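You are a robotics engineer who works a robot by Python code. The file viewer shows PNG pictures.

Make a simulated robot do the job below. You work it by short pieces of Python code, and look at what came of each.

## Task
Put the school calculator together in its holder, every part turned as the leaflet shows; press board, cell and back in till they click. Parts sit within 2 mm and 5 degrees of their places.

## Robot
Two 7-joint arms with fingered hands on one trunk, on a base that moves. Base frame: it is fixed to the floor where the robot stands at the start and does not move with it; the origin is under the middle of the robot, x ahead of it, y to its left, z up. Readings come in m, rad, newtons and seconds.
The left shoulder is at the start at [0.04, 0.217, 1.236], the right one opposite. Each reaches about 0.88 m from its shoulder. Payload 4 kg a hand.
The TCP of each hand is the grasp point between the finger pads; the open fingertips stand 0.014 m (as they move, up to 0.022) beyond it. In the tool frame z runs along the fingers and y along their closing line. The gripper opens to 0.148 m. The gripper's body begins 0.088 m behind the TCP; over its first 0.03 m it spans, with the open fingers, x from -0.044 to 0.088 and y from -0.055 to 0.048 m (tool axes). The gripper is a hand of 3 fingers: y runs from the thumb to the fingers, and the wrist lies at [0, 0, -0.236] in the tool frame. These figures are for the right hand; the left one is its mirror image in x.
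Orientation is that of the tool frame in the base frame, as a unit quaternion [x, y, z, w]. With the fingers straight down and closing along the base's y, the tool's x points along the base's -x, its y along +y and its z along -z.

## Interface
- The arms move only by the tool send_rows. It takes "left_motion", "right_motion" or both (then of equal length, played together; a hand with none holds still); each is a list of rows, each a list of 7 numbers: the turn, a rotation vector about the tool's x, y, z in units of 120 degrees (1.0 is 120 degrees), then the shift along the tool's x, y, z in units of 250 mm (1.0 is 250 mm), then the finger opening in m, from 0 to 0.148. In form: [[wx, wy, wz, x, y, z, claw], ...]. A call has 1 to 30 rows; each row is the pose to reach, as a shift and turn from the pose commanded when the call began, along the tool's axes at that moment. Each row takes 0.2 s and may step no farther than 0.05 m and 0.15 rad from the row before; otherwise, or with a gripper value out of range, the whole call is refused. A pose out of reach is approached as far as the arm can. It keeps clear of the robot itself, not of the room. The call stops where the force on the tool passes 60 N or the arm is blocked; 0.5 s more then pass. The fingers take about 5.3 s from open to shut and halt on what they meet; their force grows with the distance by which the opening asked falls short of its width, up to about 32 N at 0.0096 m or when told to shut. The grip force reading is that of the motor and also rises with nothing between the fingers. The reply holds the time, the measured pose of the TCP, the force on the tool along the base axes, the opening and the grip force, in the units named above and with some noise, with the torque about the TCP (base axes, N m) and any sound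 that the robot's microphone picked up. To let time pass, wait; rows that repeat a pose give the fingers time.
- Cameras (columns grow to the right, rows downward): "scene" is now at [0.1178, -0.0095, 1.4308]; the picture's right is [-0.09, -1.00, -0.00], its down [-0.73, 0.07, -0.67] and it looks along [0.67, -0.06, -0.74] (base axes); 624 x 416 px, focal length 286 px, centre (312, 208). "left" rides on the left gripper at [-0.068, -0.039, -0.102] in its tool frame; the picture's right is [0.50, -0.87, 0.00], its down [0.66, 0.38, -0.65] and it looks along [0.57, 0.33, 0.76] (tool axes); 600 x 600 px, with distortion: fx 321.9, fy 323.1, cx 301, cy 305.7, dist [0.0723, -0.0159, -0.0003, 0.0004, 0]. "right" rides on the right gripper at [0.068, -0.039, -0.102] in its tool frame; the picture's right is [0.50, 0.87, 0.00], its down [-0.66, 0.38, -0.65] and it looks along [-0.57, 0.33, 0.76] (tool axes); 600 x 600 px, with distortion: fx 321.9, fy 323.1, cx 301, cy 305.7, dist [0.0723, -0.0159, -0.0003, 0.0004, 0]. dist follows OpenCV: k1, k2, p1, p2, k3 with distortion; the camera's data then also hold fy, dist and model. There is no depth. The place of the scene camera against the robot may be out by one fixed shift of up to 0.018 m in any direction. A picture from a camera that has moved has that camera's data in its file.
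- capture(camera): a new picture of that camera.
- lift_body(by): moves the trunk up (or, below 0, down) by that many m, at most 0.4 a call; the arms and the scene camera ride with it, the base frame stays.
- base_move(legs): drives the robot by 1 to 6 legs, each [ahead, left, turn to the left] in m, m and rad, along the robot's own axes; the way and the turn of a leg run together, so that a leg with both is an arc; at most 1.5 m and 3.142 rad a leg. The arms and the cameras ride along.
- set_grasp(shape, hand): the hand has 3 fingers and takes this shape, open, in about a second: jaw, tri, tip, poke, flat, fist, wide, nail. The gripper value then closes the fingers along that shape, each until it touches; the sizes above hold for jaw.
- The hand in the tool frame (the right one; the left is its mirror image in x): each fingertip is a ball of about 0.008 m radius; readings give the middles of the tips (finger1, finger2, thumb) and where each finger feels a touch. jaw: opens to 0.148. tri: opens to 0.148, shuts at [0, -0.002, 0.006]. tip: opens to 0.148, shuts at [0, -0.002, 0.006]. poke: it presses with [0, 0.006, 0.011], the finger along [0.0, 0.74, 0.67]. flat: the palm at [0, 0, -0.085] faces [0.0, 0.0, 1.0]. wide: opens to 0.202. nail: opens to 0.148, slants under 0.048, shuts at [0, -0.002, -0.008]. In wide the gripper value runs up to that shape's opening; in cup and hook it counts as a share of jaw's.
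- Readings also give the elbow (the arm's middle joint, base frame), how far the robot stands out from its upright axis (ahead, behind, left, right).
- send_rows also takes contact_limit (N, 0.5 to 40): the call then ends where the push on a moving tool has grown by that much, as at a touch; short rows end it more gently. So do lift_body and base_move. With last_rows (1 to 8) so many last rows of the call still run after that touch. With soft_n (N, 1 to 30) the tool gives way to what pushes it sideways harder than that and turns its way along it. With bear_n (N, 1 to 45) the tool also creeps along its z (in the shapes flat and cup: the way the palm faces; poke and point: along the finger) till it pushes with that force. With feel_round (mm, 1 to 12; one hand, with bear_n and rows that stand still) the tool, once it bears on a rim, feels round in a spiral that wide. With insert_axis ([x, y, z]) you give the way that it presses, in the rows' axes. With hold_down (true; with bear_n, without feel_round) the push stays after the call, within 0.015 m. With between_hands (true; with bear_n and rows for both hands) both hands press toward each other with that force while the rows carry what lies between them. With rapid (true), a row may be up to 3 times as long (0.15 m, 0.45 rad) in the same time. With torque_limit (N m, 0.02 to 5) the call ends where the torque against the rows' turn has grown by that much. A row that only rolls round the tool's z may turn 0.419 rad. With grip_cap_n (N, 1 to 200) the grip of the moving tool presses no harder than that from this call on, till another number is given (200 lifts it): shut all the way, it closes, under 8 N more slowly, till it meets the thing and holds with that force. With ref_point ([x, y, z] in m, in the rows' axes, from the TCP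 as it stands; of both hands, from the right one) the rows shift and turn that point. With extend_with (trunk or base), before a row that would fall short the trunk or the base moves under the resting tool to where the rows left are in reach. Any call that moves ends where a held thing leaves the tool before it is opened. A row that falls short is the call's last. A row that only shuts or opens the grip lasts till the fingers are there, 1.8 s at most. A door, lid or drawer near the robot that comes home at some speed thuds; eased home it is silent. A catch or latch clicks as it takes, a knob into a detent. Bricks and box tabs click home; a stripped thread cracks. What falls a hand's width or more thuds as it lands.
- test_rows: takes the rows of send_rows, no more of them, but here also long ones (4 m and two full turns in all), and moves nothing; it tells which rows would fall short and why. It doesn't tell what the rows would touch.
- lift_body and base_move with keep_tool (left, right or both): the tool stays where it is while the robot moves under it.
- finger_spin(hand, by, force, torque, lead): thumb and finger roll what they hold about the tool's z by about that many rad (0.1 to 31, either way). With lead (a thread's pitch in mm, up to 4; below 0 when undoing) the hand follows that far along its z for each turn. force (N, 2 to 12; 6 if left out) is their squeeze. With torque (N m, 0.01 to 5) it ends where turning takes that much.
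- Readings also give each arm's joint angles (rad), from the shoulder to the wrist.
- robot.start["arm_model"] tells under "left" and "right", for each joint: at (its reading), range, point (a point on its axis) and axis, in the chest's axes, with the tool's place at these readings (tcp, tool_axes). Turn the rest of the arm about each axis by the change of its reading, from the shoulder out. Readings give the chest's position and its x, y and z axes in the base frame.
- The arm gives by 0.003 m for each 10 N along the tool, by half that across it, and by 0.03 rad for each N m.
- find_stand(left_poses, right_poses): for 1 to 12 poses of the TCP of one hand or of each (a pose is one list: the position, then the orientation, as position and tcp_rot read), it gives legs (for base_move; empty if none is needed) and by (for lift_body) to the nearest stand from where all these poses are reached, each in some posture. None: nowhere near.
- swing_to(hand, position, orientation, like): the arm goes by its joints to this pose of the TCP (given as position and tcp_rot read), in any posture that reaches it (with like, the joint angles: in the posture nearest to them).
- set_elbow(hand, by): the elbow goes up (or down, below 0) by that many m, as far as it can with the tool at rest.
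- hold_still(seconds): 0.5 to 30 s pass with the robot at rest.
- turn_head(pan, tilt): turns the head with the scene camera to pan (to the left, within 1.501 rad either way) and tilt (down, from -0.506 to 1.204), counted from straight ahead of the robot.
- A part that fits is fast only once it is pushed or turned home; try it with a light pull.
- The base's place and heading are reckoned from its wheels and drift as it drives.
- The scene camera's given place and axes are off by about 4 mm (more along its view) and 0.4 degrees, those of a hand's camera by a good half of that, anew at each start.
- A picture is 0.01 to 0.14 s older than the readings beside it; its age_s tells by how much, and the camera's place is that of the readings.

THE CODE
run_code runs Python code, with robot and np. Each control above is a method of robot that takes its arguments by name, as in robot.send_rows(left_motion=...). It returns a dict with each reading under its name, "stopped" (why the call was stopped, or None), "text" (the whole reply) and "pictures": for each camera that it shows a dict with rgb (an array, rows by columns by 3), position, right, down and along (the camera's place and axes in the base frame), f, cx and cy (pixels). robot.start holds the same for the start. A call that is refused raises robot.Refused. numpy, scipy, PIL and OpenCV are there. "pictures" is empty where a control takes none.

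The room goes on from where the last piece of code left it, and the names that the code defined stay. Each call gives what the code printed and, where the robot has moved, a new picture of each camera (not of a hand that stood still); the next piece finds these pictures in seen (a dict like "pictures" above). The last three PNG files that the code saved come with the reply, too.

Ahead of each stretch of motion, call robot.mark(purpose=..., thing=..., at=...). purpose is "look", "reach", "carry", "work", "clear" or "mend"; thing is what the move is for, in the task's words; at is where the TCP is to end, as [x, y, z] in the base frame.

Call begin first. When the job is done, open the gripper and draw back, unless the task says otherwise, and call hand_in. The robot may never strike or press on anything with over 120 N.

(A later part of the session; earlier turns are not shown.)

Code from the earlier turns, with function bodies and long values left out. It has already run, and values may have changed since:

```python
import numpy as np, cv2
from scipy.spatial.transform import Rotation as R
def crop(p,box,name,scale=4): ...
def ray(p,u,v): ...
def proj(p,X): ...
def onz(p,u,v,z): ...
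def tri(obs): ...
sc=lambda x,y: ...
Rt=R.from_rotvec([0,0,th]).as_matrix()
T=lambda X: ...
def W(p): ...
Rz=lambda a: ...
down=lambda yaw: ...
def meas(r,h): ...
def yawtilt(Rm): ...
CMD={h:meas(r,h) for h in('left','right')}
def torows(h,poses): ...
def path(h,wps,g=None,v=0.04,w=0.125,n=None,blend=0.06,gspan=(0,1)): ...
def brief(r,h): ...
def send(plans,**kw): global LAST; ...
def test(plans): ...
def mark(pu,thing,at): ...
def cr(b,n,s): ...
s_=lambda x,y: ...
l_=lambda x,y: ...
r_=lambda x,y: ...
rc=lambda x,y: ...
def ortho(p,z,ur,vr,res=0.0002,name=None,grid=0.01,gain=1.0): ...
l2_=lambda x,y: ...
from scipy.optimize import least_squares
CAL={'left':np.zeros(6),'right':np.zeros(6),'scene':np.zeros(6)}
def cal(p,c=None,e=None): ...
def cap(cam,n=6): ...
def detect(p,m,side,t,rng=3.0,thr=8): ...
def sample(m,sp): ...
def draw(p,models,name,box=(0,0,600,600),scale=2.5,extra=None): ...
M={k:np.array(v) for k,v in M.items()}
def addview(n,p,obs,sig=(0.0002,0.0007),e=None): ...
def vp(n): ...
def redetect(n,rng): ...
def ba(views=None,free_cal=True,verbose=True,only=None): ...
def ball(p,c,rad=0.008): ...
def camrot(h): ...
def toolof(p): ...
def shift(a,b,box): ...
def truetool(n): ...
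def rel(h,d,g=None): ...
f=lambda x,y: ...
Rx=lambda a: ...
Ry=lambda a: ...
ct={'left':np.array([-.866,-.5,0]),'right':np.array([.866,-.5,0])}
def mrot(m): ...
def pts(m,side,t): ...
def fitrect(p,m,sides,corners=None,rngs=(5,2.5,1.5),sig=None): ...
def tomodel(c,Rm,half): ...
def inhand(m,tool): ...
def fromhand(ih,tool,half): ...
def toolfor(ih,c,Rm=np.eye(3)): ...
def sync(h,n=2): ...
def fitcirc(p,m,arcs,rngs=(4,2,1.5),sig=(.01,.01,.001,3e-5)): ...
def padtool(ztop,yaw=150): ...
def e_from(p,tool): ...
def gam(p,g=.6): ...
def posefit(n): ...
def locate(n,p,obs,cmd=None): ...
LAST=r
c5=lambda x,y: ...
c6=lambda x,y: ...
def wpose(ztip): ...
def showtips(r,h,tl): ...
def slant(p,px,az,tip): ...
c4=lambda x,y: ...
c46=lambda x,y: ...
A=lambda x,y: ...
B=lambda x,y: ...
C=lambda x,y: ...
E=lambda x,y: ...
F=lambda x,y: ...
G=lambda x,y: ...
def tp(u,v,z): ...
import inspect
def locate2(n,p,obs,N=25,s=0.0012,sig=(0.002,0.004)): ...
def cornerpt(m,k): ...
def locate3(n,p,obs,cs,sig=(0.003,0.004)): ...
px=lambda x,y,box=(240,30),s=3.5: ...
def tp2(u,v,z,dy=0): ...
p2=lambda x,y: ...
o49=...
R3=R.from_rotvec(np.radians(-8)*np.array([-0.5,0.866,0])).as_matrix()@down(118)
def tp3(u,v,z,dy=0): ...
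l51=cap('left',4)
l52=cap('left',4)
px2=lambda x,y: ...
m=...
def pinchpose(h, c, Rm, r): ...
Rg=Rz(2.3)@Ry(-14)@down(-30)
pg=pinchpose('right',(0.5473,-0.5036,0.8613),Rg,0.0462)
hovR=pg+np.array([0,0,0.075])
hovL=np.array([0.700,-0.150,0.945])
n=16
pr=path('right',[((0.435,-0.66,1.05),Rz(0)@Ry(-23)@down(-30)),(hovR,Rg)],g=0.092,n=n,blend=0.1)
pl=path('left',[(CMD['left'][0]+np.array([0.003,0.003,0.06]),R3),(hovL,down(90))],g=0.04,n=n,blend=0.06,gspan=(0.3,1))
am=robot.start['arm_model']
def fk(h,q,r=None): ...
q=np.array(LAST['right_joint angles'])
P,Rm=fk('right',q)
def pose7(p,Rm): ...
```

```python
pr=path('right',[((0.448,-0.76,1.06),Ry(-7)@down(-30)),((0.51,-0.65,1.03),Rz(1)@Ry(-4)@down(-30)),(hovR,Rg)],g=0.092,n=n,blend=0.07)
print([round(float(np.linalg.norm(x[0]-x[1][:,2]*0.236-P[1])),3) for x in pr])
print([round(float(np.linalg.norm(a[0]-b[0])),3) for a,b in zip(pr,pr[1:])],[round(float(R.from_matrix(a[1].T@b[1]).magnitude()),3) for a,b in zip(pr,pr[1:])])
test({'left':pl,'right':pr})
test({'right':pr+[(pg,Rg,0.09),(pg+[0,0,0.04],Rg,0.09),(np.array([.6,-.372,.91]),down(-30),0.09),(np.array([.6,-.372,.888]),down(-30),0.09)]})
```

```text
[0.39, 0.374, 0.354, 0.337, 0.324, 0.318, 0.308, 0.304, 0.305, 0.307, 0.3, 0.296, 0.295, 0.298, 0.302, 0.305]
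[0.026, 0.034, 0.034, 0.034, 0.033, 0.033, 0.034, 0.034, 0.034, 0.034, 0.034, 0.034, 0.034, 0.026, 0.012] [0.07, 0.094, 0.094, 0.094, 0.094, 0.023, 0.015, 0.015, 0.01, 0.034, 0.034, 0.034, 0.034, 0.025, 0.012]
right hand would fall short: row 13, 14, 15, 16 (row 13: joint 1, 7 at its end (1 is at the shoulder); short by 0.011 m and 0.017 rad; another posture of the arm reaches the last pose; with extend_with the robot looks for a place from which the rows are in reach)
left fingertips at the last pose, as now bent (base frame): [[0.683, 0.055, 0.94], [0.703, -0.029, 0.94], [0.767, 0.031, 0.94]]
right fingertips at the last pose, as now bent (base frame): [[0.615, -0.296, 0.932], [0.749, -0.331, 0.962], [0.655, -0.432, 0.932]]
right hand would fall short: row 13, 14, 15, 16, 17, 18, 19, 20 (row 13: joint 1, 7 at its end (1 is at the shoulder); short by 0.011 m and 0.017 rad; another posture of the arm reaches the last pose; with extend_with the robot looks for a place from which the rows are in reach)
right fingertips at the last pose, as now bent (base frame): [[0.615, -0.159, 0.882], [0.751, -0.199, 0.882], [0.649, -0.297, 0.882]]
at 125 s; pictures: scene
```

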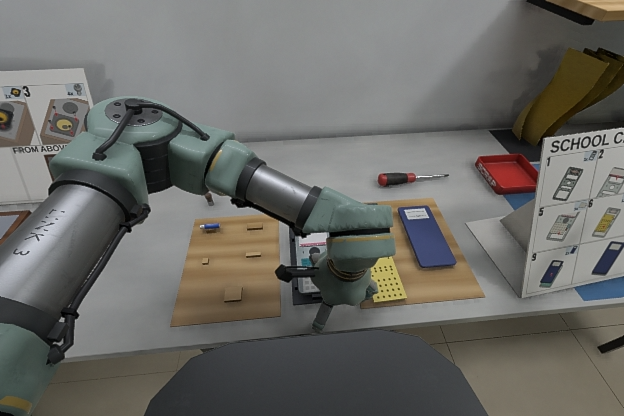

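```python
def ik(h,p,Rm,q0,elz=None,bounds=False):
    rg=np.array(am[h]['range'])
    def f(q):
        P,Rr=fk(h,q); o=[(P[7]-p)*100,R.from_matrix(Rr@Rm.T).as_rotvec()*20,(q-q0)*0.02]
        if elz is not None: o.append([(P[3][2]-elz)*5])
        return np.concatenate(o)
    s=least_squares(f,np.clip(q0,rg[:,0]+.01,rg[:,1]-.01) if bounds else q0,bounds=(rg[:,0],rg[:,1]) if bounds else (-np.inf,np.inf))
    return s.x,np.linalg.norm(s.fun[:6])
q=np.array(LAST['right_joint angles'])
for x in pr[::2]+pr[-1:]:
    q,e=ik('right',x[0],x[1],q); print(np.round(q,2),round(e,3),np.round(fk('right',q)[0][3],2))
for nm,(p_,R_) in dict(mat=(pg,Rg),shell=(np.array([.6,-.372,.888]),down(-30)),board=(np.array([.712,-.506,.873]),Rg),back=(np.array([.67,-.624,.872]),down(-30))).items():
    for ez in (1.0,1.1,1.2,1.3,1.4,1.5):
        q2,e=ik('right',p_,R_,q,ez); print(nm,ez,np.round(q2,2),round(e,3),np.round(fk('right',q2)[0][3],2))
```

```text
[ 1.07  2.21 -1.09  2.06 -1.55  1.08  1.75] 0.0 [ 0.04 -0.86  1.29]
[ 0.9   2.18 -0.89  2.2  -1.63  1.21  1.94] 0.0 [ 0.07 -0.87  1.32]
[ 0.62  2.09 -0.56  2.31 -1.67  1.39  2.14] 0.0 [ 0.13 -0.88  1.34]
[ 0.17  2.09 -0.14  2.37 -1.62  1.37  2.38] 0.0 [ 0.21 -0.87  1.36]
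[-0.23  2.22  0.18  2.38 -1.57  1.19  2.63] 0.0 [ 0.29 -0.84  1.4 ]
[-0.49  2.36  0.38  2.4  -1.62  1.02  2.93] 0.0 [ 0.36 -0.8   1.41]
[-0.71  2.5   0.54  2.42 -1.84  0.93  3.32] 0.0 [ 0.43 -0.76  1.4 ]
[-0.88  2.64  0.65  2.39 -2.05  0.95  3.59] 0.0 [ 0.48 -0.72  1.37]
[-0.91  2.67  0.67  2.38 -2.09  0.96  3.64] 0.0 [ 0.49 -0.71  1.37]
mat 1.0 [-2.27  2.48  2.11  2.34 -3.17  2.5   2.43] 0.0 [ 0.45 -0.76  1.  ]
mat 1.1 [-1.87  2.39  1.61  2.34 -2.72  1.94  2.99] 0.0 [ 0.48 -0.78  1.1 ]
mat 1.2 [-1.47  2.45  1.1   2.34 -2.49  1.49  3.38] 0.0 [ 0.51 -0.77  1.2 ]
mat 1.3 [-1.15  2.68  0.65  2.34 -2.39  1.02  3.79] 0.0 [ 0.53 -0.7   1.3 ]
mat 1.4 [-0.92  3.26  0.11  2.34 -3.11  0.43  5.11] 0.005 [ 0.52 -0.51  1.38]
mat 1.5 [-0.92  3.27  0.1   2.34 -3.16  0.42  5.16] 0.031 [ 0.52 -0.51  1.38]
shell 1.0 [-2.14  2.92  2.12  1.88 -3.39  2.92  2.11] 0.001 [ 0.52 -0.61  1.  ]
shell 1.1 [-1.82  2.81  1.69  1.88 -2.48  2.07  2.91] 0.0 [ 0.55 -0.65  1.1 ]
shell 1.2 [-1.5   2.83  1.28  1.88 -2.04  1.54  3.2 ] 0.0 [ 0.57 -0.64  1.2 ]
shell 1.3 [-1.19  3.    0.85  1.88 -1.6   1.    3.33] 0.0 [ 0.56 -0.58  1.3 ]
shell 1.4 [-0.89  3.47  0.29  1.88 -0.18  0.38  2.51] 0.006 [ 0.5  -0.43  1.38]
shell 1.5 [-0.89  3.5   0.27  1.88 -3.03 -0.38  5.76] 0.03 [ 0.49 -0.42  1.38]
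board 1.0 [-2.21  2.65  2.28  1.79 -3.15  2.33  2.1 ] 0.0 [ 0.49 -0.71  1.  ]
board 1.1 [-1.86  2.51  1.72  1.79 -2.58  1.8   2.63] 0.0 [ 0.51 -0.75  1.1 ]
board 1.2 [-1.48  2.55  1.16  1.79 -2.19  1.32  2.96] 0.0 [ 0.53 -0.74  1.2 ]
board 1.3 [-1.16  2.79  0.61  1.79 -1.79  0.75  3.22] 0.0 [ 0.54 -0.67  1.3 ]
board 1.4 [-1.01  3.25  0.03  1.79 -2.98 -0.12  5.21] 0.011 [ 0.53 -0.51  1.35]
board 1.5 [-1.01  3.22  0.07  1.79 -0.3   0.12  2.39] 0.034 [ 0.53 -0.52  1.35]
back 1.0 [-2.3   2.49  2.5   1.71 -3.29  2.72  1.59] 0.0 [ 0.45 -0.76  1.  ]
back 1.1 [-1.92  2.3   1.85  1.71 -2.45  1.98  2.27] 0.0 [ 0.46 -0.81  1.1 ]
back 1.2 [-1.46  2.32  1.15  1.71 -1.96  1.46  2.54] 0.0 [ 0.48 -0.8   1.2 ]
back 1.3 [-1.11  2.57  0.49  1.71 -1.4   0.89  2.61] 0.0 [ 0.5  -0.74  1.3 ]
back 1.4 [-1.01  3.01 -0.07  1.71 -0.15  0.48  1.85] 0.013 [ 0.53 -0.61  1.35]
back 1.5 [-1.01  3.01 -0.08  1.72 -0.13  0.47  1.83] 0.039 [ 0.53 -0.6   1.35]
at 125 s; pictures: none, as the robot has not moved
```

```python
Rg=Rz(2.3)@down(150)
pg=pinchpose('right',(0.5483,-0.5036,0.8613),Rg,0.0462); hovR=pg+np.array([0,0,0.075]); print(pg)
qs=np.array([1.67,0.69,-2.04,2.34,-2.49,1.49,0.24])
Rp=Ry(14)@down(150)
poses=dict(hov=(hovR,Rg),mat=(pg,Rg),shell=(pinchpose('right',(0.579,-.3717,.882),Rp,.046),Rp),board=(np.array([.668,-.506,.867]),Rg),back=(np.array([.615,-.624,.872]),down(150)))
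for nm,(p_,R_) in poses.items():
    for ez in (1.1,1.15,1.2):
        q2,e=ik('right',p_,R_,qs,ez); print(nm,ez,np.round(q2,2),round(e,3),np.round(fk('right',q2)[0][3],2))
q0=np.array(LAST['right_joint angles'])
A_,B_,C_=np.array([0.49,-0.758,0.85]),np.array([0.53,-1.167,0.85]),np.array([0.625,-0.731,1.14])
LP=np.array([A_+a*(B_-A_)+b*(C_-A_) for a in np.linspace(0,1,40) for b in np.linspace(0,1,30)])
HP=np.array([[0.071,0.041,0.006],[-0.071,0.041,0.006],[0,-0.082,0.006],[0.078,0.045,-0.04],[-0.078,0.045,-0.04],[0,-0.09,-0.04],[0.088,-0.05,-0.102],[0,0,-.1],[0,0,-.236]])
def swingcheck(p_,R_,ez=1.17):
    q1,e=ik('right',p_,R_,qs,ez); print('goal',np.round(q1,2))
    for s in np.linspace(0,1,11):
        P,Rr=fk('right',q0+(q1-q0)*s); X=P[7]+HP@Rr.T
        print(round(s,1),np.round(P[7],3),np.round(yawtilt(Rr)[0]),np.round(yawtilt(Rr)[1]),'elbow',np.round(P[3],2),'leaflet',round(float(np.linalg.norm(X[:,None]-LP[None],axis=2).min()),3))
    return q1
q1=swingcheck(hovR+[0,0,0.02],Rg)
```

```text
[ 0.5252 -0.5045  0.8673]
hov 1.1 [ 1.25  0.71 -1.19  2.33 -2.52  2.37 -0.41] 0.0 [ 0.49 -0.77  1.1 ]
hov 1.15 [ 1.44  0.74 -1.43  2.33 -2.3   2.06 -0.21] 0.0 [ 0.5  -0.78  1.15]
hov 1.2 [ 1.64  0.75 -1.68  2.33 -2.14  1.8  -0.07] 0.0 [ 0.5  -0.78  1.2 ]
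mat 1.1 [ 1.27  0.75 -1.51  2.29 -2.47  1.96 -0.2 ] 0.0 [ 0.49 -0.78  1.1 ]
mat 1.15 [ 1.47  0.74 -1.77  2.29 -2.32  1.71 -0.03] 0.0 [ 0.5  -0.78  1.15]
mat 1.2 [ 1.67  0.69 -2.02  2.29 -2.2   1.47  0.11] 0.0 [ 0.51 -0.77  1.2 ]
shell 1.1 [ 1.32  0.32 -1.44  1.82 -2.26  2.09 -0.27] 0.0 [ 0.56 -0.64  1.1 ]
shell 1.15 [ 1.48  0.33 -1.66  1.82 -2.01  1.82 -0.14] 0.0 [ 0.56 -0.64  1.15]
shell 1.2 [ 1.64  0.3  -1.87  1.82 -1.78  1.56 -0.07] 0.0 [ 0.57 -0.64  1.2 ]
board 1.1 [ 1.29  0.61 -1.41  1.73 -2.44  1.96 -0.63] 0.0 [ 0.52 -0.74  1.1 ]
board 1.15 [ 1.48  0.61 -1.69  1.73 -2.19  1.69 -0.47] 0.0 [ 0.52 -0.74  1.15]
board 1.2 [ 1.66  0.57 -1.97  1.73 -1.96  1.43 -0.36] 0.0 [ 0.53 -0.73  1.2 ]
back 1.1 [ 1.18  0.95 -1.28  1.95 -2.45  1.98 -0.74] 0.0 [ 0.43 -0.83  1.1 ]
back 1.15 [ 1.44  0.96 -1.64  1.95 -2.24  1.72 -0.58] 0.0 [ 0.44 -0.84  1.15]
back 1.2 [ 1.69  0.92 -2.    1.95 -2.05  1.47 -0.46] 0.0 [ 0.45 -0.83  1.2 ]
goal [ 1.51  0.74 -1.44  2.33 -2.23  2.05 -0.2 ]
0.0 [ 0.441 -0.936  1.082] -33.0 [ -2. -35.] elbow [ 0.04 -0.86  1.28] leaflet 0.114
0.1 [ 0.471 -0.889  1.044] -15.0 [  6. -30.] elbow [ 0.07 -0.89  1.26] leaflet 0.062
0.2 [ 0.495 -0.838  1.014] 3.0 [ 12. -25.] elbow [ 0.12 -0.91  1.23] leaflet 0.026
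0.3 [ 0.513 -0.788  0.991] 21.0 [ 16. -19.] elbow [ 0.17 -0.92  1.21] leaflet 0.011
0.4 [ 0.526 -0.738  0.975] 40.0 [ 18. -13.] elbow [ 0.22 -0.92  1.19] leaflet 0.008
0.5 [ 0.534 -0.69   0.964] 59.0 [18. -8.] elbow [ 0.27 -0.92  1.18] leaflet 0.043
0.6 [ 0.538 -0.646  0.958] 78.0 [16. -3.] elbow [ 0.32 -0.9   1.17] leaflet 0.013
0.7 [ 0.538 -0.605  0.955] 97.0 [13. -0.] elbow [ 0.37 -0.88  1.16] leaflet 0.038
0.8 [ 0.536 -0.568  0.955] 116.0 [9. 1.] elbow [ 0.42 -0.86  1.16] leaflet 0.085
0.9 [ 0.531 -0.535  0.958] 134.0 [5. 1.] elbow [ 0.46 -0.82  1.16] leaflet 0.12
1.0 [ 0.525 -0.505  0.962] 152.0 [ 0. -0.] elbow [ 0.5  -0.78  1.17] leaflet 0.163
at 125 s; pictures: none, as the robot has not moved
```

```python
LAST0=LAST
LAST=dict(LAST0); LAST['chest position']=list(np.array(LAST0['chest position'])+[0,0,0.12])
for nm,(p_,R_) in poses.items():
    for ez in (1.25,1.3):
        q2,e=ik('right',p_,R_,qs,ez); P,_=fk('right',q2)
        seg=np.array([P[4]+(P[5]-P[4])*s for s in np.linspace(0,1,10)])
        print(nm,ez,np.round(q2,2),round(e,3),np.round(P[3],2),'elbow d',round(float(np.linalg.norm(LP-P[3],axis=1).min()),3),'forearm d',round(float(np.linalg.norm(seg[:,None]-LP[None],axis=2).min()),3))
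q1=swingcheck(np.array([0.51,-0.5045,1.0]),Rg,1.31)
for p_ in ([.707,-.14,.858],[.678,-.372,.87]): print(np.round(ik('left',np.array(p_),down(90),np.array(LAST['left_joint angles']))[0],2))
LAST=LAST0
```

```text
hov 1.25 [ 1.42  0.72 -1.86  2.24 -2.39  1.61  0.02] 0.0 [ 0.5  -0.77  1.25] elbow d 0.17 forearm d 0.134
hov 1.3 [ 1.61  0.65 -2.12  2.24 -2.27  1.36  0.18] 0.0 [ 0.52 -0.76  1.3 ] elbow d 0.194 forearm d 0.154
mat 1.25 [ 1.45  0.6  -2.18  2.11 -2.4   1.25  0.23] 0.0 [ 0.52 -0.74  1.25] elbow d 0.152 forearm d 0.118
mat 1.3 [ 1.63  0.46 -2.45  2.11 -2.31  0.97  0.46] 0.0 [ 0.55 -0.7   1.3 ] elbow d 0.181 forearm d 0.144
shell 1.25 [ 1.46  0.24 -2.02  1.67 -1.86  1.35 -0.05] 0.0 [ 0.57 -0.62  1.25] elbow d 0.169 forearm d 0.203
shell 1.3 [ 1.61  0.14 -2.27  1.67 -1.58  1.07 -0.  ] 0.0 [ 0.58 -0.58  1.3 ] elbow d 0.223 forearm d 0.238
board 1.25 [ 1.45  0.49 -2.07  1.56 -2.02  1.2  -0.29] 0.0 [ 0.54 -0.71  1.25] elbow d 0.141 forearm d 0.103
board 1.3 [ 1.62  0.37 -2.39  1.56 -1.73  0.9  -0.19] 0.0 [ 0.56 -0.67  1.3 ] elbow d 0.184 forearm d 0.145
back 1.25 [ 1.41  0.85 -2.01  1.79 -2.16  1.25 -0.37] 0.0 [ 0.47 -0.81  1.25] elbow d 0.2 forearm d 0.066
back 1.3 [ 1.63  0.74 -2.37  1.79 -1.96  0.96 -0.22] 0.0 [ 0.49 -0.79  1.3 ] elbow d 0.21 forearm d 0.07
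goal [ 1.63  0.71 -1.92  2.36 -2.23  1.57  0.11]
0.0 [ 0.441 -0.936  1.202] -33.0 [ -2. -35.] elbow [ 0.04 -0.86  1.4 ] leaflet 0.169
0.1 [ 0.472 -0.889  1.152] -17.0 [  6. -31.] elbow [ 0.07 -0.89  1.37] leaflet 0.107
0.2 [ 0.498 -0.837  1.112] 0.0 [ 12. -26.] elbow [ 0.12 -0.91  1.35] leaflet 0.065
0.3 [ 0.517 -0.781  1.08 ] 18.0 [ 17. -20.] elbow [ 0.17 -0.92  1.32] leaflet 0.042
0.4 [ 0.53  -0.726  1.056] 37.0 [ 20. -14.] elbow [ 0.22 -0.92  1.3 ] leaflet 0.006
0.5 [ 0.535 -0.673  1.038] 56.0 [20. -9.] elbow [ 0.27 -0.91  1.29] leaflet 0.012
0.6 [ 0.535 -0.626  1.025] 75.0 [19. -4.] elbow [ 0.33 -0.9   1.28] leaflet 0.044
0.7 [ 0.531 -0.585  1.015] 95.0 [15. -1.] elbow [ 0.38 -0.88  1.28] leaflet 0.045
0.8 [ 0.525 -0.551  1.008] 114.0 [11.  1.] elbow [ 0.43 -0.85  1.29] leaflet 0.106
0.9 [ 0.517 -0.524  1.003] 133.0 [6. 2.] elbow [ 0.47 -0.81  1.3 ] leaflet 0.131
1.0 [ 0.51  -0.504  1.   ] 152.0 [-0. -0.] elbow [ 0.5  -0.77  1.31] leaflet 0.161
[ 1.36  0.52 -1.93  1.37 -2.02  1.27  0.56]
[ 1.34  0.03 -1.89  1.21 -2.08  1.4   0.84]
at 125 s; pictures: none, as the robot has not moved
```

```python
LAST=dict(LAST0); LAST['chest position']=list(np.array(LAST0['chest position'])+[0,0,0.12])
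q0=np.array(LAST0['right_joint angles'])
HP=np.array([[0.047,0.027,0.006],[-0.047,0.027,0.006],[0,-0.054,0.006],[0.065,0.04,-0.04],[-0.065,0.04,-0.04],[0,-0.075,-0.04],[0.088,-0.05,-0.102],[0,0,-.1],[0,0,-.236]])
q1=swingcheck(np.array([0.48,-0.50,1.06]),Rg,1.33)
q0,_=ik('right',np.array([0.39,-0.87,1.17]),Ry(-28)@down(-15),q0); print(q0)
q1=swingcheck(np.array([0.495,-0.50,1.03]),Rg,1.33)
LAST=LAST0
```

```text
goal [ 1.68  0.73 -1.74  2.49 -2.14  1.74  0.13]
0.0 [ 0.441 -0.936  1.202] -33.0 [ -2. -35.] elbow [ 0.04 -0.86  1.4 ] leaflet 0.179
0.1 [ 0.473 -0.881  1.159] -16.0 [  7. -31.] elbow [ 0.07 -0.89  1.37] leaflet 0.124
0.2 [ 0.497 -0.823  1.126] 1.0 [ 14. -26.] elbow [ 0.12 -0.91  1.35] leaflet 0.085
0.3 [ 0.514 -0.763  1.102] 19.0 [ 19. -20.] elbow [ 0.17 -0.92  1.32] leaflet 0.064
0.4 [ 0.523 -0.706  1.085] 38.0 [ 22. -14.] elbow [ 0.22 -0.92  1.31] leaflet 0.032
0.5 [ 0.524 -0.653  1.074] 57.0 [22. -8.] elbow [ 0.27 -0.92  1.3 ] leaflet 0.037
0.6 [ 0.52  -0.607  1.067] 77.0 [20. -3.] elbow [ 0.33 -0.9   1.29] leaflet 0.07
0.7 [ 0.511 -0.569  1.063] 96.0 [17.  0.] elbow [ 0.38 -0.88  1.29] leaflet 0.074
0.8 [ 0.501 -0.538  1.061] 115.0 [12.  2.] elbow [ 0.42 -0.85  1.3 ] leaflet 0.121
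0.9 [ 0.49  -0.515  1.06 ] 134.0 [6. 2.] elbow [ 0.47 -0.82  1.31] leaflet 0.168
1.0 [ 0.48 -0.5   1.06] 152.0 [ 0. -0.] elbow [ 0.5  -0.78  1.33] leaflet 0.189
[ 1.0981  2.3422 -1.1814  2.2846 -1.5721  1.055   1.522 ]
goal [ 1.69  0.71 -1.89  2.43 -2.17  1.61  0.15]
0.0 [ 0.39 -0.87  1.17] -15.0 [  0. -28.] elbow [ 0.01 -0.84  1.42] leaflet 0.199
0.1 [ 0.419 -0.83   1.132] -0.0 [  8. -25.] elbow [ 0.04 -0.87  1.39] leaflet 0.156
0.2 [ 0.444 -0.786  1.102] 15.0 [ 14. -21.] elbow [ 0.09 -0.9   1.36] leaflet 0.123
0.3 [ 0.465 -0.739  1.079] 31.0 [ 18. -17.] elbow [ 0.14 -0.91  1.33] leaflet 0.09
0.4 [ 0.48  -0.693  1.062] 48.0 [ 21. -12.] elbow [ 0.2  -0.92  1.31] leaflet 0.059
0.5 [ 0.49  -0.648  1.05 ] 66.0 [21. -7.] elbow [ 0.26 -0.92  1.3 ] leaflet 0.061
0.6 [ 0.495 -0.608  1.042] 83.0 [20. -2.] elbow [ 0.31 -0.91  1.29] leaflet 0.072
0.7 [ 0.497 -0.572  1.036] 101.0 [17.  1.] elbow [ 0.37 -0.88  1.29] leaflet 0.075
0.8 [ 0.496 -0.542  1.033] 118.0 [12.  2.] elbow [ 0.42 -0.85  1.3 ] leaflet 0.121
0.9 [ 0.495 -0.518  1.031] 135.0 [6. 2.] elbow [ 0.47 -0.82  1.31] leaflet 0.159
1.0 [ 0.495 -0.5    1.03 ] 152.0 [ 0. -0.] elbow [ 0.5  -0.77  1.33] leaflet 0.181
at 125 s; pictures: none, as the robot has not moved
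```

```python
mark('clear','white key plate',CMD['left'][0]+[0,0,0.12])
r=robot.lift_body(by=0.12); LAST=r; print(r['stopped'])
for h in('left','right'):
    CMD[h]=(CMD[h][0]+np.array([0,0,0.12]),CMD[h][1]); brief(r,h); print(CMD[h][0])
n=11
pl=path('left',[(hovL,down(90))],g=0.036,n=n)
pr=path('right',[((0.39,-0.87,1.17),Ry(-28)@down(-15))],g=0.092,n=n)
mark('reach','rubber mat',(0.495,-0.50,1.02))
r=send({'left':pl,'right':pr})
q0=np.array(LAST['right_joint angles'])
q1=swingcheck(np.array([0.497,-0.502,1.02]),Rg,1.33)
```

```text
None
t=127.0 stop=None left p=[ 0.5118 -0.3946  0.9922] yaw=117.39 tilt=[ 4.0202 -6.9501] F=[-0.3364 -0.5356  0.9   ] Tq=[-0.0026  0.0315  0.02  ] w=0.0851 gf=0.0
   tips [[-0.0433, 0.0255, 0.0065], [0.0427, 0.0251, 0.0057], [0.0008, -0.051, 0.0057]] q [1.58, -0.019, -1.843, 2.021, -2.293, 1.731, 2.018]
   extra {}
    []
[ 0.5115 -0.3945  0.9919]
t=127.0 stop=None right p=[ 0.4473 -0.9371  1.2013] yaw=-32.99 tilt=[ -1.7989 -34.706 ] F=[-0.1731  0.5568 -0.2   ] Tq=[-0.0145 -0.0171 -0.02  ] w=0.1478 gf=0.0
   tips [[0.0711, 0.0416, 0.0058], [-0.0706, 0.0403, 0.0066], [-0.0002, -0.082, 0.0064]] q [1.105, 2.225, -1.119, 2.032, -1.513, 1.058, 1.696]
   extra {}
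    []
[ 0.4444 -0.9369  1.2007]
t=129.9 stop=None left p=[ 0.7011 -0.1512  0.9457] yaw=89.54 tilt=[0.3416 0.1209] F=[-0.7324  0.796   0.3   ] Tq=[0.0362 0.022  0.02  ] w=0.0368 gf=0.1
   tips [[-0.0227, 0.0133, -0.0072], [0.0221, 0.0133, -0.0076], [-0.0001, -0.0273, -0.008]] q [1.587, 0.555, -2.0, 1.573, -1.943, 1.363, 0.623]
   extra {"left joints allow a turn about the tool's z of": [3.665, -2.967], "right joints allow a turn about the tool's z of": [1.396, -4.363]}
    []
t=129.9 stop=None right p=[ 0.3908 -0.8708  1.1712] yaw=-14.88 tilt=[  0.0474 -27.9676] F=[-0.2629 -0.6564  0.2   ] Tq=[-0.0097  0.0024  0.01  ] w=0.0925 gf=0.1
   tips [[0.0459, 0.0264, 0.0061], [-0.047, 0.0264, 0.0057], [0.0, -0.0542, 0.006]] q [1.098, 2.361, -1.182, 2.283, -1.55, 1.049, 1.497]
   extra {"left joints allow a turn about the tool's z of": [3.665, -2.967], "right joints allow a turn about the tool's z of": [1.396, -4.363]}
    []
goal [ 1.69  0.71 -1.93  2.42 -2.18  1.57  0.15]
0.0 [ 0.386 -0.869  1.174] -15.0 [ -0. -28.] elbow [ 0.   -0.83  1.42] leaflet 0.205
0.1 [ 0.415 -0.831  1.134] -0.0 [  8. -25.] elbow [ 0.04 -0.86  1.39] leaflet 0.161
0.2 [ 0.441 -0.787  1.102] 15.0 [ 14. -21.] elbow [ 0.08 -0.89  1.36] leaflet 0.126
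0.3 [ 0.462 -0.741  1.078] 31.0 [ 19. -17.] elbow [ 0.14 -0.91  1.33] leaflet 0.092
0.4 [ 0.478 -0.694  1.059] 48.0 [ 21. -12.] elbow [ 0.19 -0.92  1.31] leaflet 0.059
0.5 [ 0.488 -0.65   1.046] 65.0 [22. -7.] elbow [ 0.25 -0.92  1.3 ] leaflet 0.059
0.6 [ 0.494 -0.609  1.036] 83.0 [20. -2.] elbow [ 0.31 -0.91  1.29] leaflet 0.071
0.7 [ 0.497 -0.573  1.029] 101.0 [17.  1.] elbow [ 0.37 -0.88  1.29] leaflet 0.072
0.8 [ 0.497 -0.544  1.025] 118.0 [12.  2.] elbow [ 0.42 -0.85  1.3 ] leaflet 0.119
0.9 [ 0.497 -0.52   1.021] 135.0 [6. 2.] elbow [ 0.46 -0.82  1.31] leaflet 0.156
1.0 [ 0.497 -0.502  1.02 ] 152.0 [-0. -0.] elbow [ 0.5  -0.77  1.33] leaflet 0.178
at 130 s; pictures: scene, right, left
```

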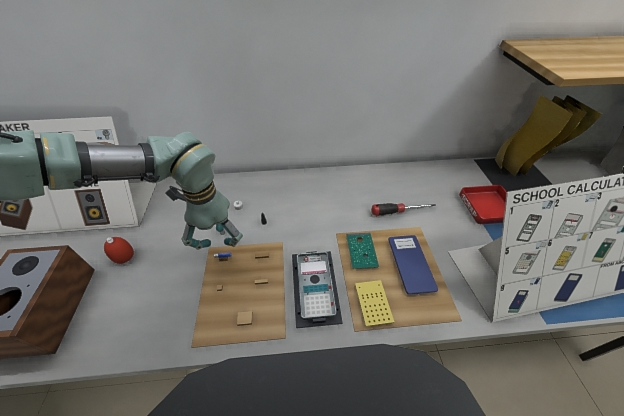

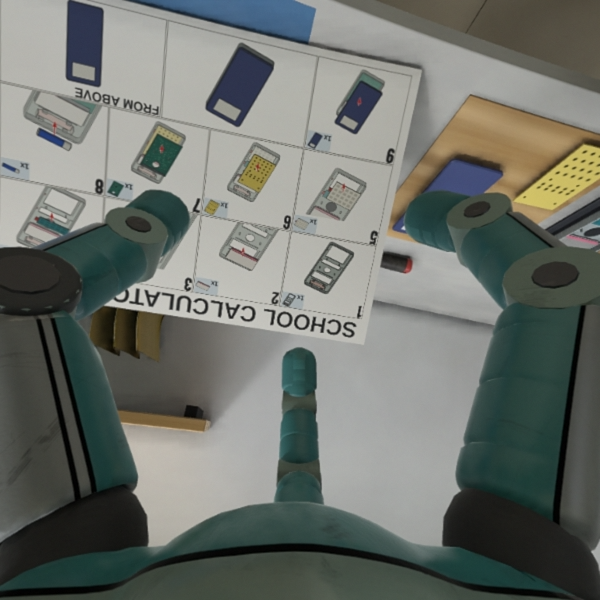

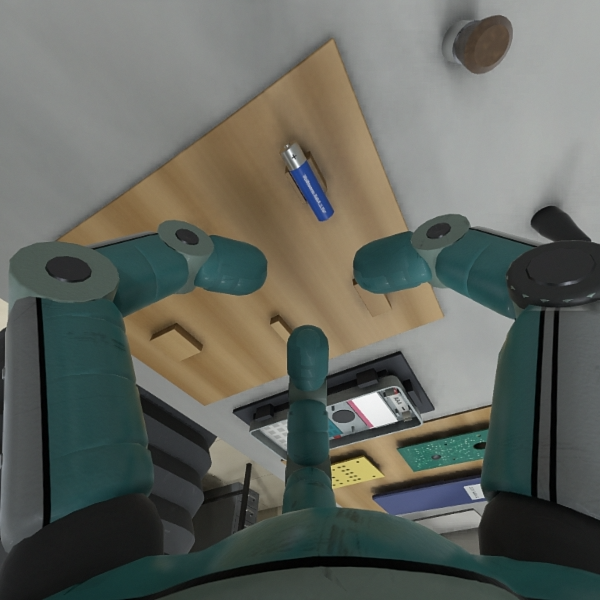

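```python
r2=cap('right',6); l53=cap('left',8); s2=cap('scene',4)
pt=np.array([0.497,-0.502,1.02]); ps=pose7(pt,Rg)
mark('reach','rubber mat',pt)
r=robot.swing_to(hand='right',position=ps[:3],orientation=ps[3:],like=[float(x) for x in q1]); LAST=r; brief(r,'right'); CMD['right']=(pt,Rg)
r3=sync('right',10)
draw(cal(r3),[M['Rmat'],M['rimo'],M['hold'],M['whiteS'],M['teal2']],'a.png',scale=2.2)
```

```text
t=134.4 stop=None right p=[ 0.497  -0.5018  1.0198] yaw=152.06 tilt=[-0.0407 -0.1071] F=[ 0.3176 -0.3862  0.2   ] Tq=[-0.0341  0.0289 -0.03  ] w=0.0931 gf=0.1
   tips [[0.047, 0.0279, 0.0064], [-0.0469, 0.0269, 0.0053], [0.0, -0.0542, 0.006]] q [1.681, 0.717, -1.909, 2.45, -2.208, 1.6, 0.175]
   extra {}
    []
read [ 498.  -501.7 1020.6] 152.16 [ 0.03 -0.16]  cmd [ 497. -502. 1020.] 152.3 [0. 0.]
at 134 s; pictures: scene, right, a.png
```

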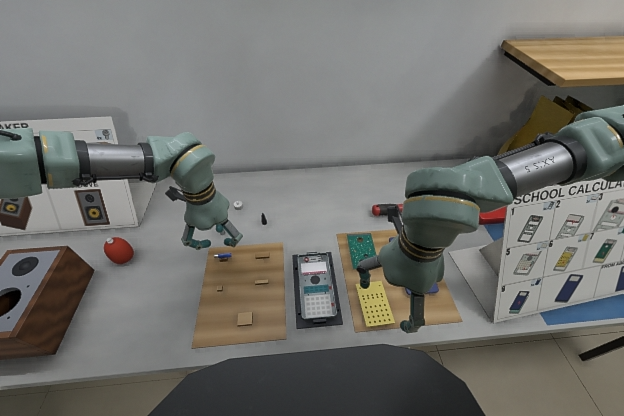

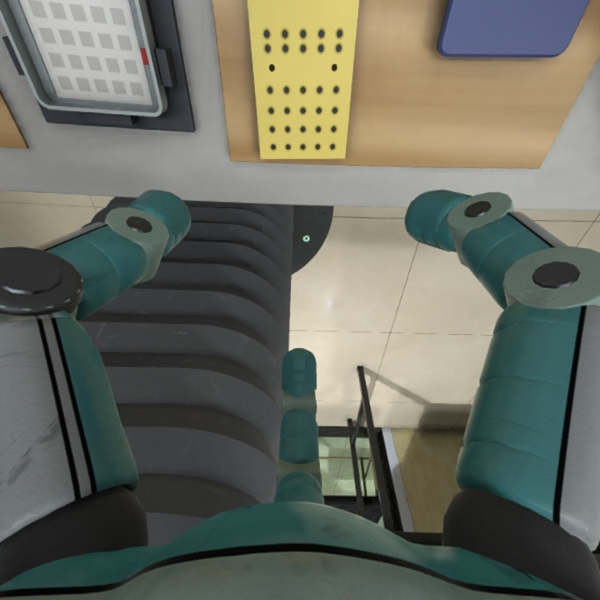

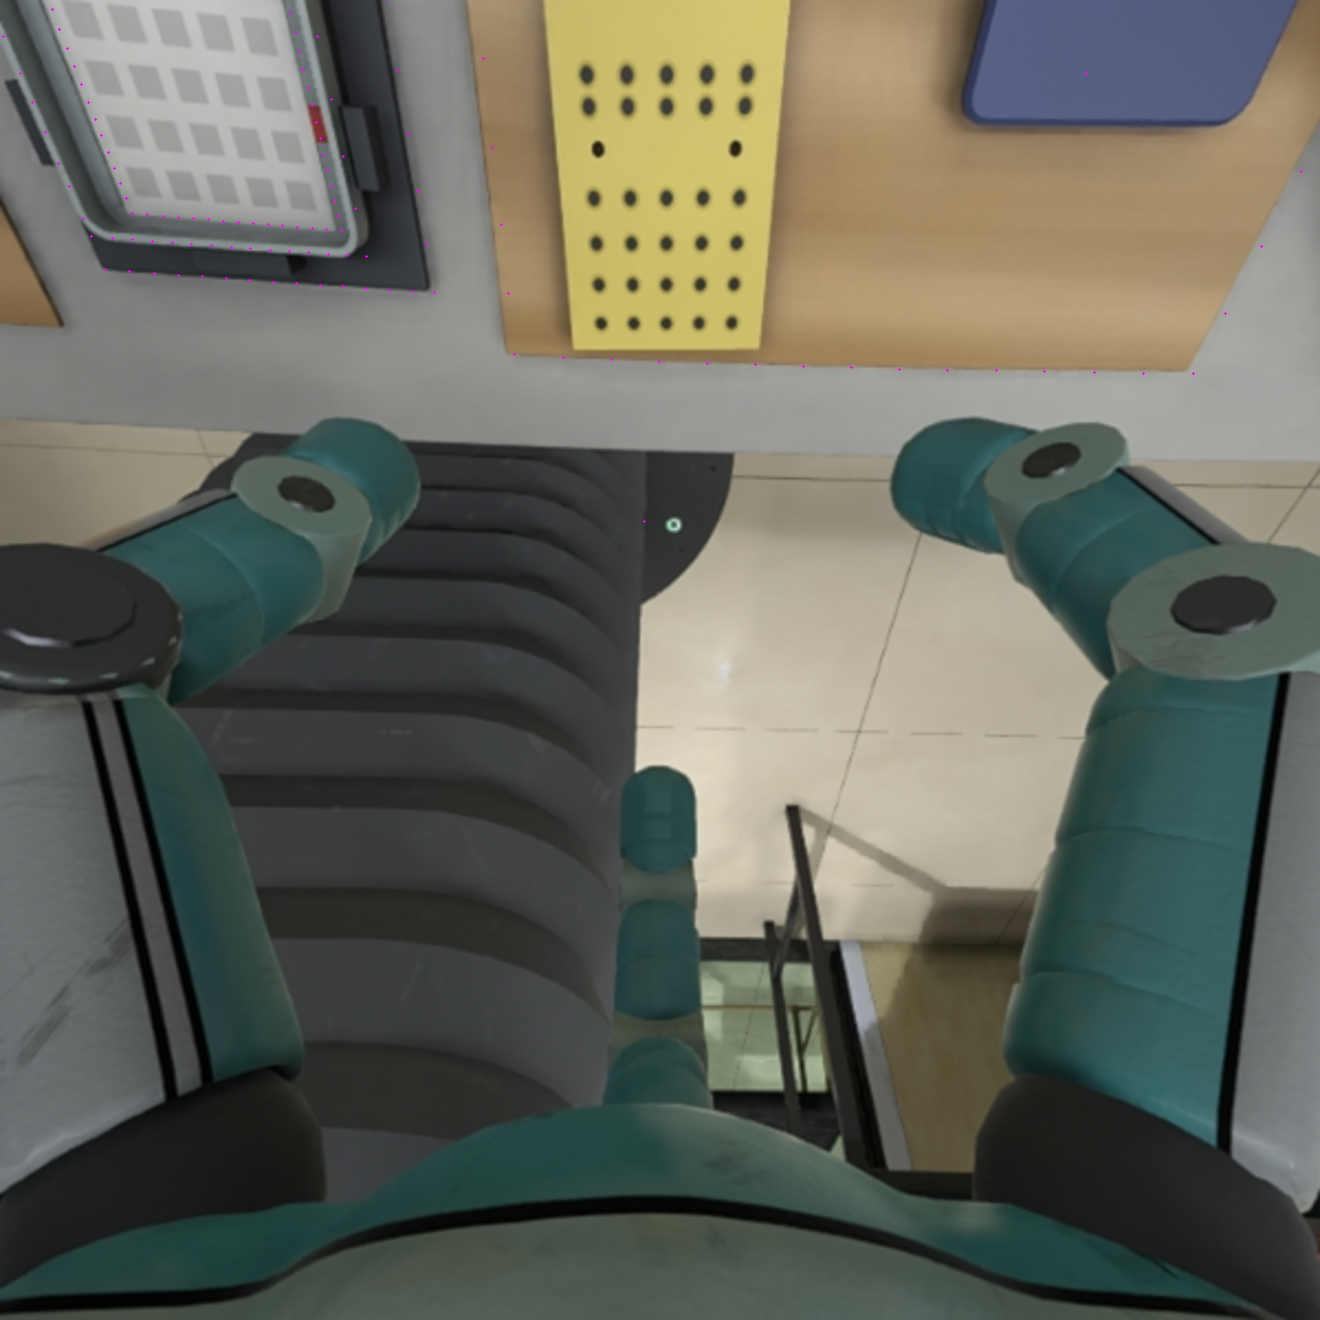

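```python
mark('reach','rubber mat',pg)
r=send({'right':path('right',[(pg+[0,0,0.028],Rg)],g=0.092)})
r4=sync('right',12)
M['mat']=np.array([0.5503,-0.5035,0.8618,np.radians(2.3),0.051,0.032])
draw(cal(r4),[M['Rmat'],M['rimo'],M['hold'],M['whiteS'],M['mat']],'a.png',box=(0,0,600,400),scale=2.4)
```

```text
t=136.0 stop=None right p=[ 0.5257 -0.5043  0.8962] yaw=152.17 tilt=[0. 0.] F=[ 0.1396  0.9952 -0.6   ] Tq=[ 0.0071  0.0291 -0.01  ] w=0.0931 gf=0.1
   tips [[0.047, 0.0279, 0.0064], [-0.0469, 0.0269, 0.0053], [0.0, -0.0542, 0.006]] q [1.412, 0.675, -2.026, 2.197, -2.44, 1.438, 0.136]
   extra {"right joints allow a turn about the tool's z of": [3.491, -3.491]}
    []
read [ 525.1 -505.   895.8] 152.12 [-0.13 -0.09]  cmd [ 525.2 -504.5  895.3] 152.3 [0. 0.]
at 136 s; pictures: scene, right, a.png
```

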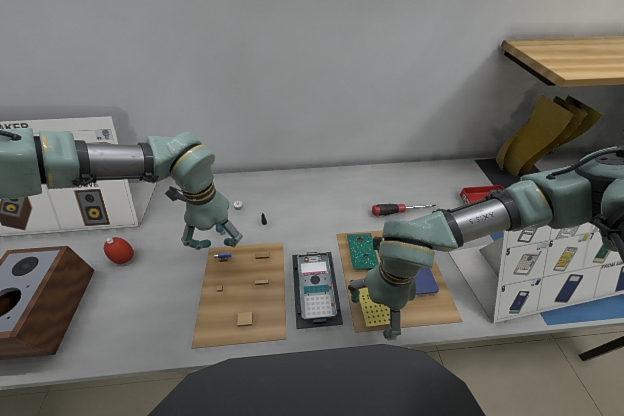

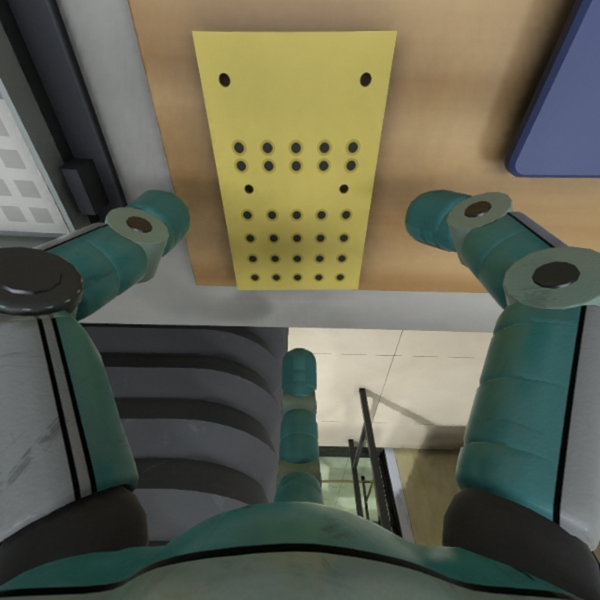

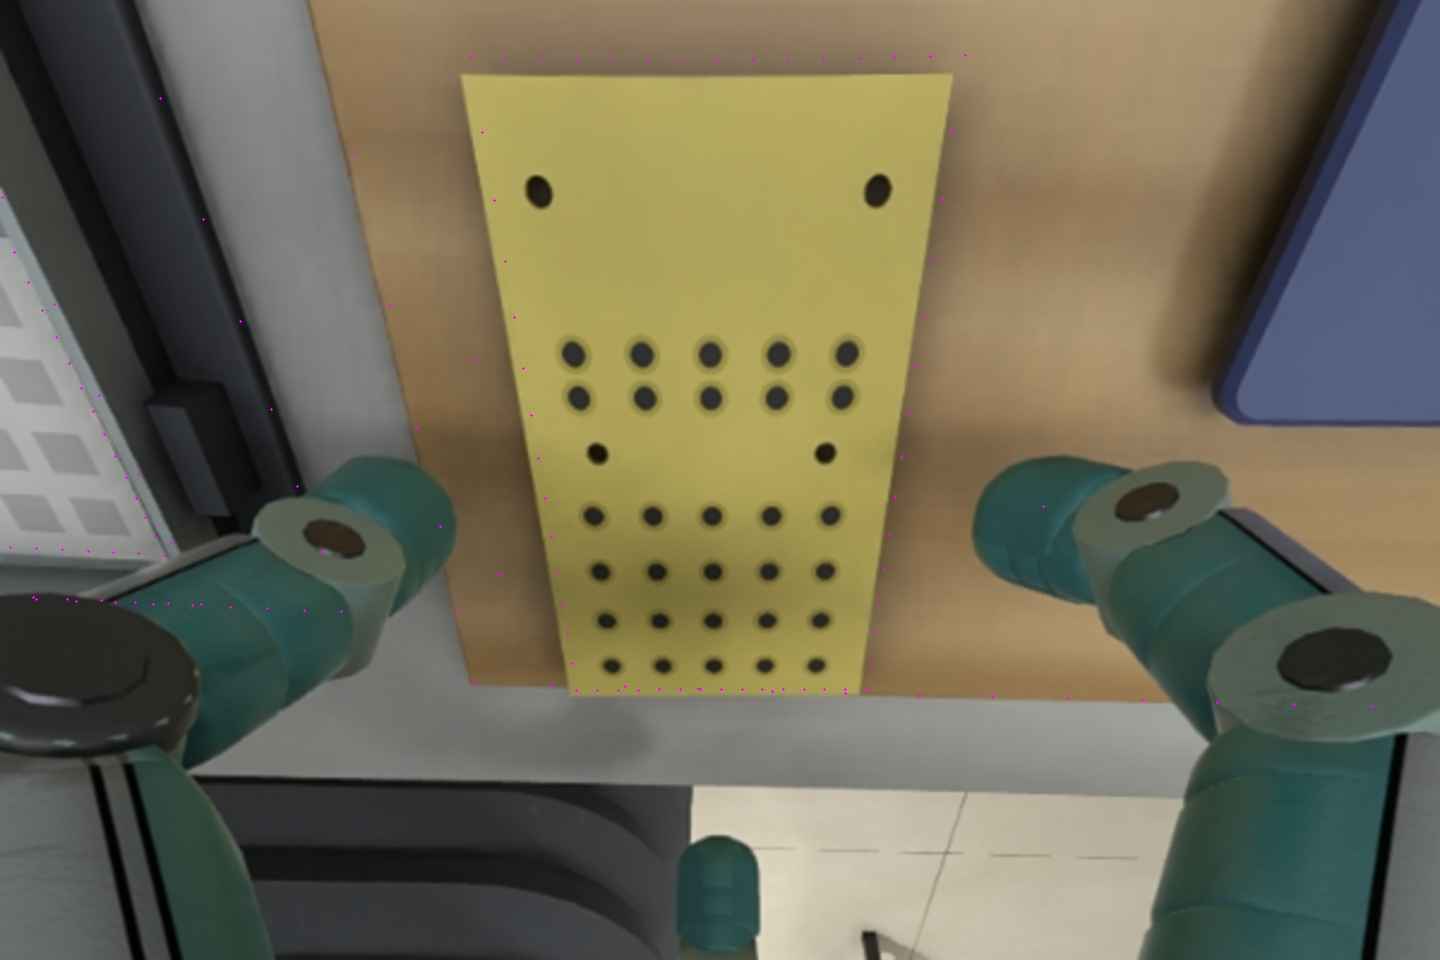

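```python
def blob(p,x0,rad):
    img=p['rgbf'].mean(2); x=np.array(x0,float)
    for it in range(4):
        xs,ys=np.meshgrid(np.arange(int(x[0]-rad-1),int(x[0]+rad+3)),np.arange(int(x[1]-rad-1),int(x[1]+rad+3)))
        d=np.hypot(xs-x[0],ys-x[1]); v=img[ys,xs]; bg=np.median(v[(d>rad-1)&(d<rad+1)]); lo=v[d<rad].min()
        w=np.clip((bg-v)/(bg-lo)-0.25,0,0.5)*(d<rad); x=np.array([(w*xs).sum(),(w*ys).sum()])/w.sum()
    return x
H0=np.array([(588,-478,861.8),(589.9,-526,861.8),(551.4,-483.2,861.8),(553.1,-523.3,861.8)])/1000
CAL['right']=np.array([0.0018,0,0,0,0,0.])
addview('r3',r3,{'Rmat':[('n',-0.9,0.3),('l',-0.95,-0.3),('r',-0.95,-0.55)],'hold':[('n',-0.9,0.9),('r',-0.95,-0.3)],'whiteS':[('n',-0.9,0.9),('l',-0.9,0.8)],'rimo':[('n',-0.7,0.7)],'mat':[('n',-.9,.9),('l',-.9,.5),('r',-.9,.5)]},sig=(0.0004,0.001))
addview('r4',r4,{'Rmat':[('n',-0.25,0.25),('n',0.85,0.98),('l',-0.6,-0.15)],'hold':[('r',-0.7,-0.05)],'whiteS':[('n',-0.8,0.1)],'mat':['n','l','r','f']},sig=(0.0004,0.001))
M['mat'][0]=0.5488
for rng in (6,3,1.5):
    for n_ in('r3','r4'): redetect(n_,rng)
    ba(['r3','r4'],True,rng==1.5,only=['mat'])
q4=vp('r4'); tl=truetool('r4'); truetool('r3')
hs=[blob(r4,np.array(x)/2.4,rad) for x,rad in [((539,191),10),((878,191),10),((597,453),7),((825,453),7)]]
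Hm=np.array([onz(q4,*x,M['mat'][2]) if onz.__code__.co_argcount==4 else onz(q4,x,M['mat'][2]) for x in hs]); print(np.round(Hm*1000,1))
tips=np.array(LAST['right_fingertips'])
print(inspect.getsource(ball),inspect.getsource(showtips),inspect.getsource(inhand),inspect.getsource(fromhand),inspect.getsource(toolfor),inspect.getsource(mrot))
```

```text
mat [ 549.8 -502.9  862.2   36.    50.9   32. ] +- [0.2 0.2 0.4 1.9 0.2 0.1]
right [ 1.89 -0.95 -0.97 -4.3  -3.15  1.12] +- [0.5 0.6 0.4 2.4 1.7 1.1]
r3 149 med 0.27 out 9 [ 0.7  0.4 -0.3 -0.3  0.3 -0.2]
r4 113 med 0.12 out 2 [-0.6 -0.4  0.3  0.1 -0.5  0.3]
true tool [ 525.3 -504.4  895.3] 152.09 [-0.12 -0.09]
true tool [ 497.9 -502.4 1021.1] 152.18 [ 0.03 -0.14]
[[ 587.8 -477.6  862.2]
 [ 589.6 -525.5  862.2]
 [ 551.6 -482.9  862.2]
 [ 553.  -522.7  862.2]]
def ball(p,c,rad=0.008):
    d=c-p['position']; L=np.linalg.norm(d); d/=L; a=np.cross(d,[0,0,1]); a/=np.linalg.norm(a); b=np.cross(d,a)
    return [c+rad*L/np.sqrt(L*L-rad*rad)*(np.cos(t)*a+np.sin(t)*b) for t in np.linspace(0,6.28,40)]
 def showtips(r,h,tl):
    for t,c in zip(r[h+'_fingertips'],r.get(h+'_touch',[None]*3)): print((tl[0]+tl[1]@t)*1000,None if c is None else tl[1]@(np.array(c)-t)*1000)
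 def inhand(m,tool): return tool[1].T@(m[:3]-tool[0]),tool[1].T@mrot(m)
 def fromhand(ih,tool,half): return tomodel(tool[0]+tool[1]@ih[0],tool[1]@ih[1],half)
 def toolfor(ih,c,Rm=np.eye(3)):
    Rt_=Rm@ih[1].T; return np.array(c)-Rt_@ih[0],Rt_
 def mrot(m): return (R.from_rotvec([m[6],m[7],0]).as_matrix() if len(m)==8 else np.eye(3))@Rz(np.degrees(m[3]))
at 136 s; pictures: none, as the robot has not moved
```

```python
tl=truetool('r4')
ex=np.concatenate([ball(q4,tl[0]+tl[1]@t) for t in tips])
draw(q4,[M['mat']],'a.png',box=(110,160,490,420),scale=3.6,extra=ex)
t5=truetool('l51'); ex=np.concatenate([ball(vp('l51'),t5[0]+t5[1]@np.array(t)) for t in l51['r']['left_fingertips']])
draw(vp('l51'),[M['mat']],'b.png',box=(110,160,490,460),scale=3.6,extra=ex)
```

```text
true tool [ 525.3 -504.4  895.3] 152.09 [-0.12 -0.09]
true tool [ 510.8 -391.4  877.2] 117.66 [ 4.01 -6.63]
at 136 s; pictures: a.png, b.png
```

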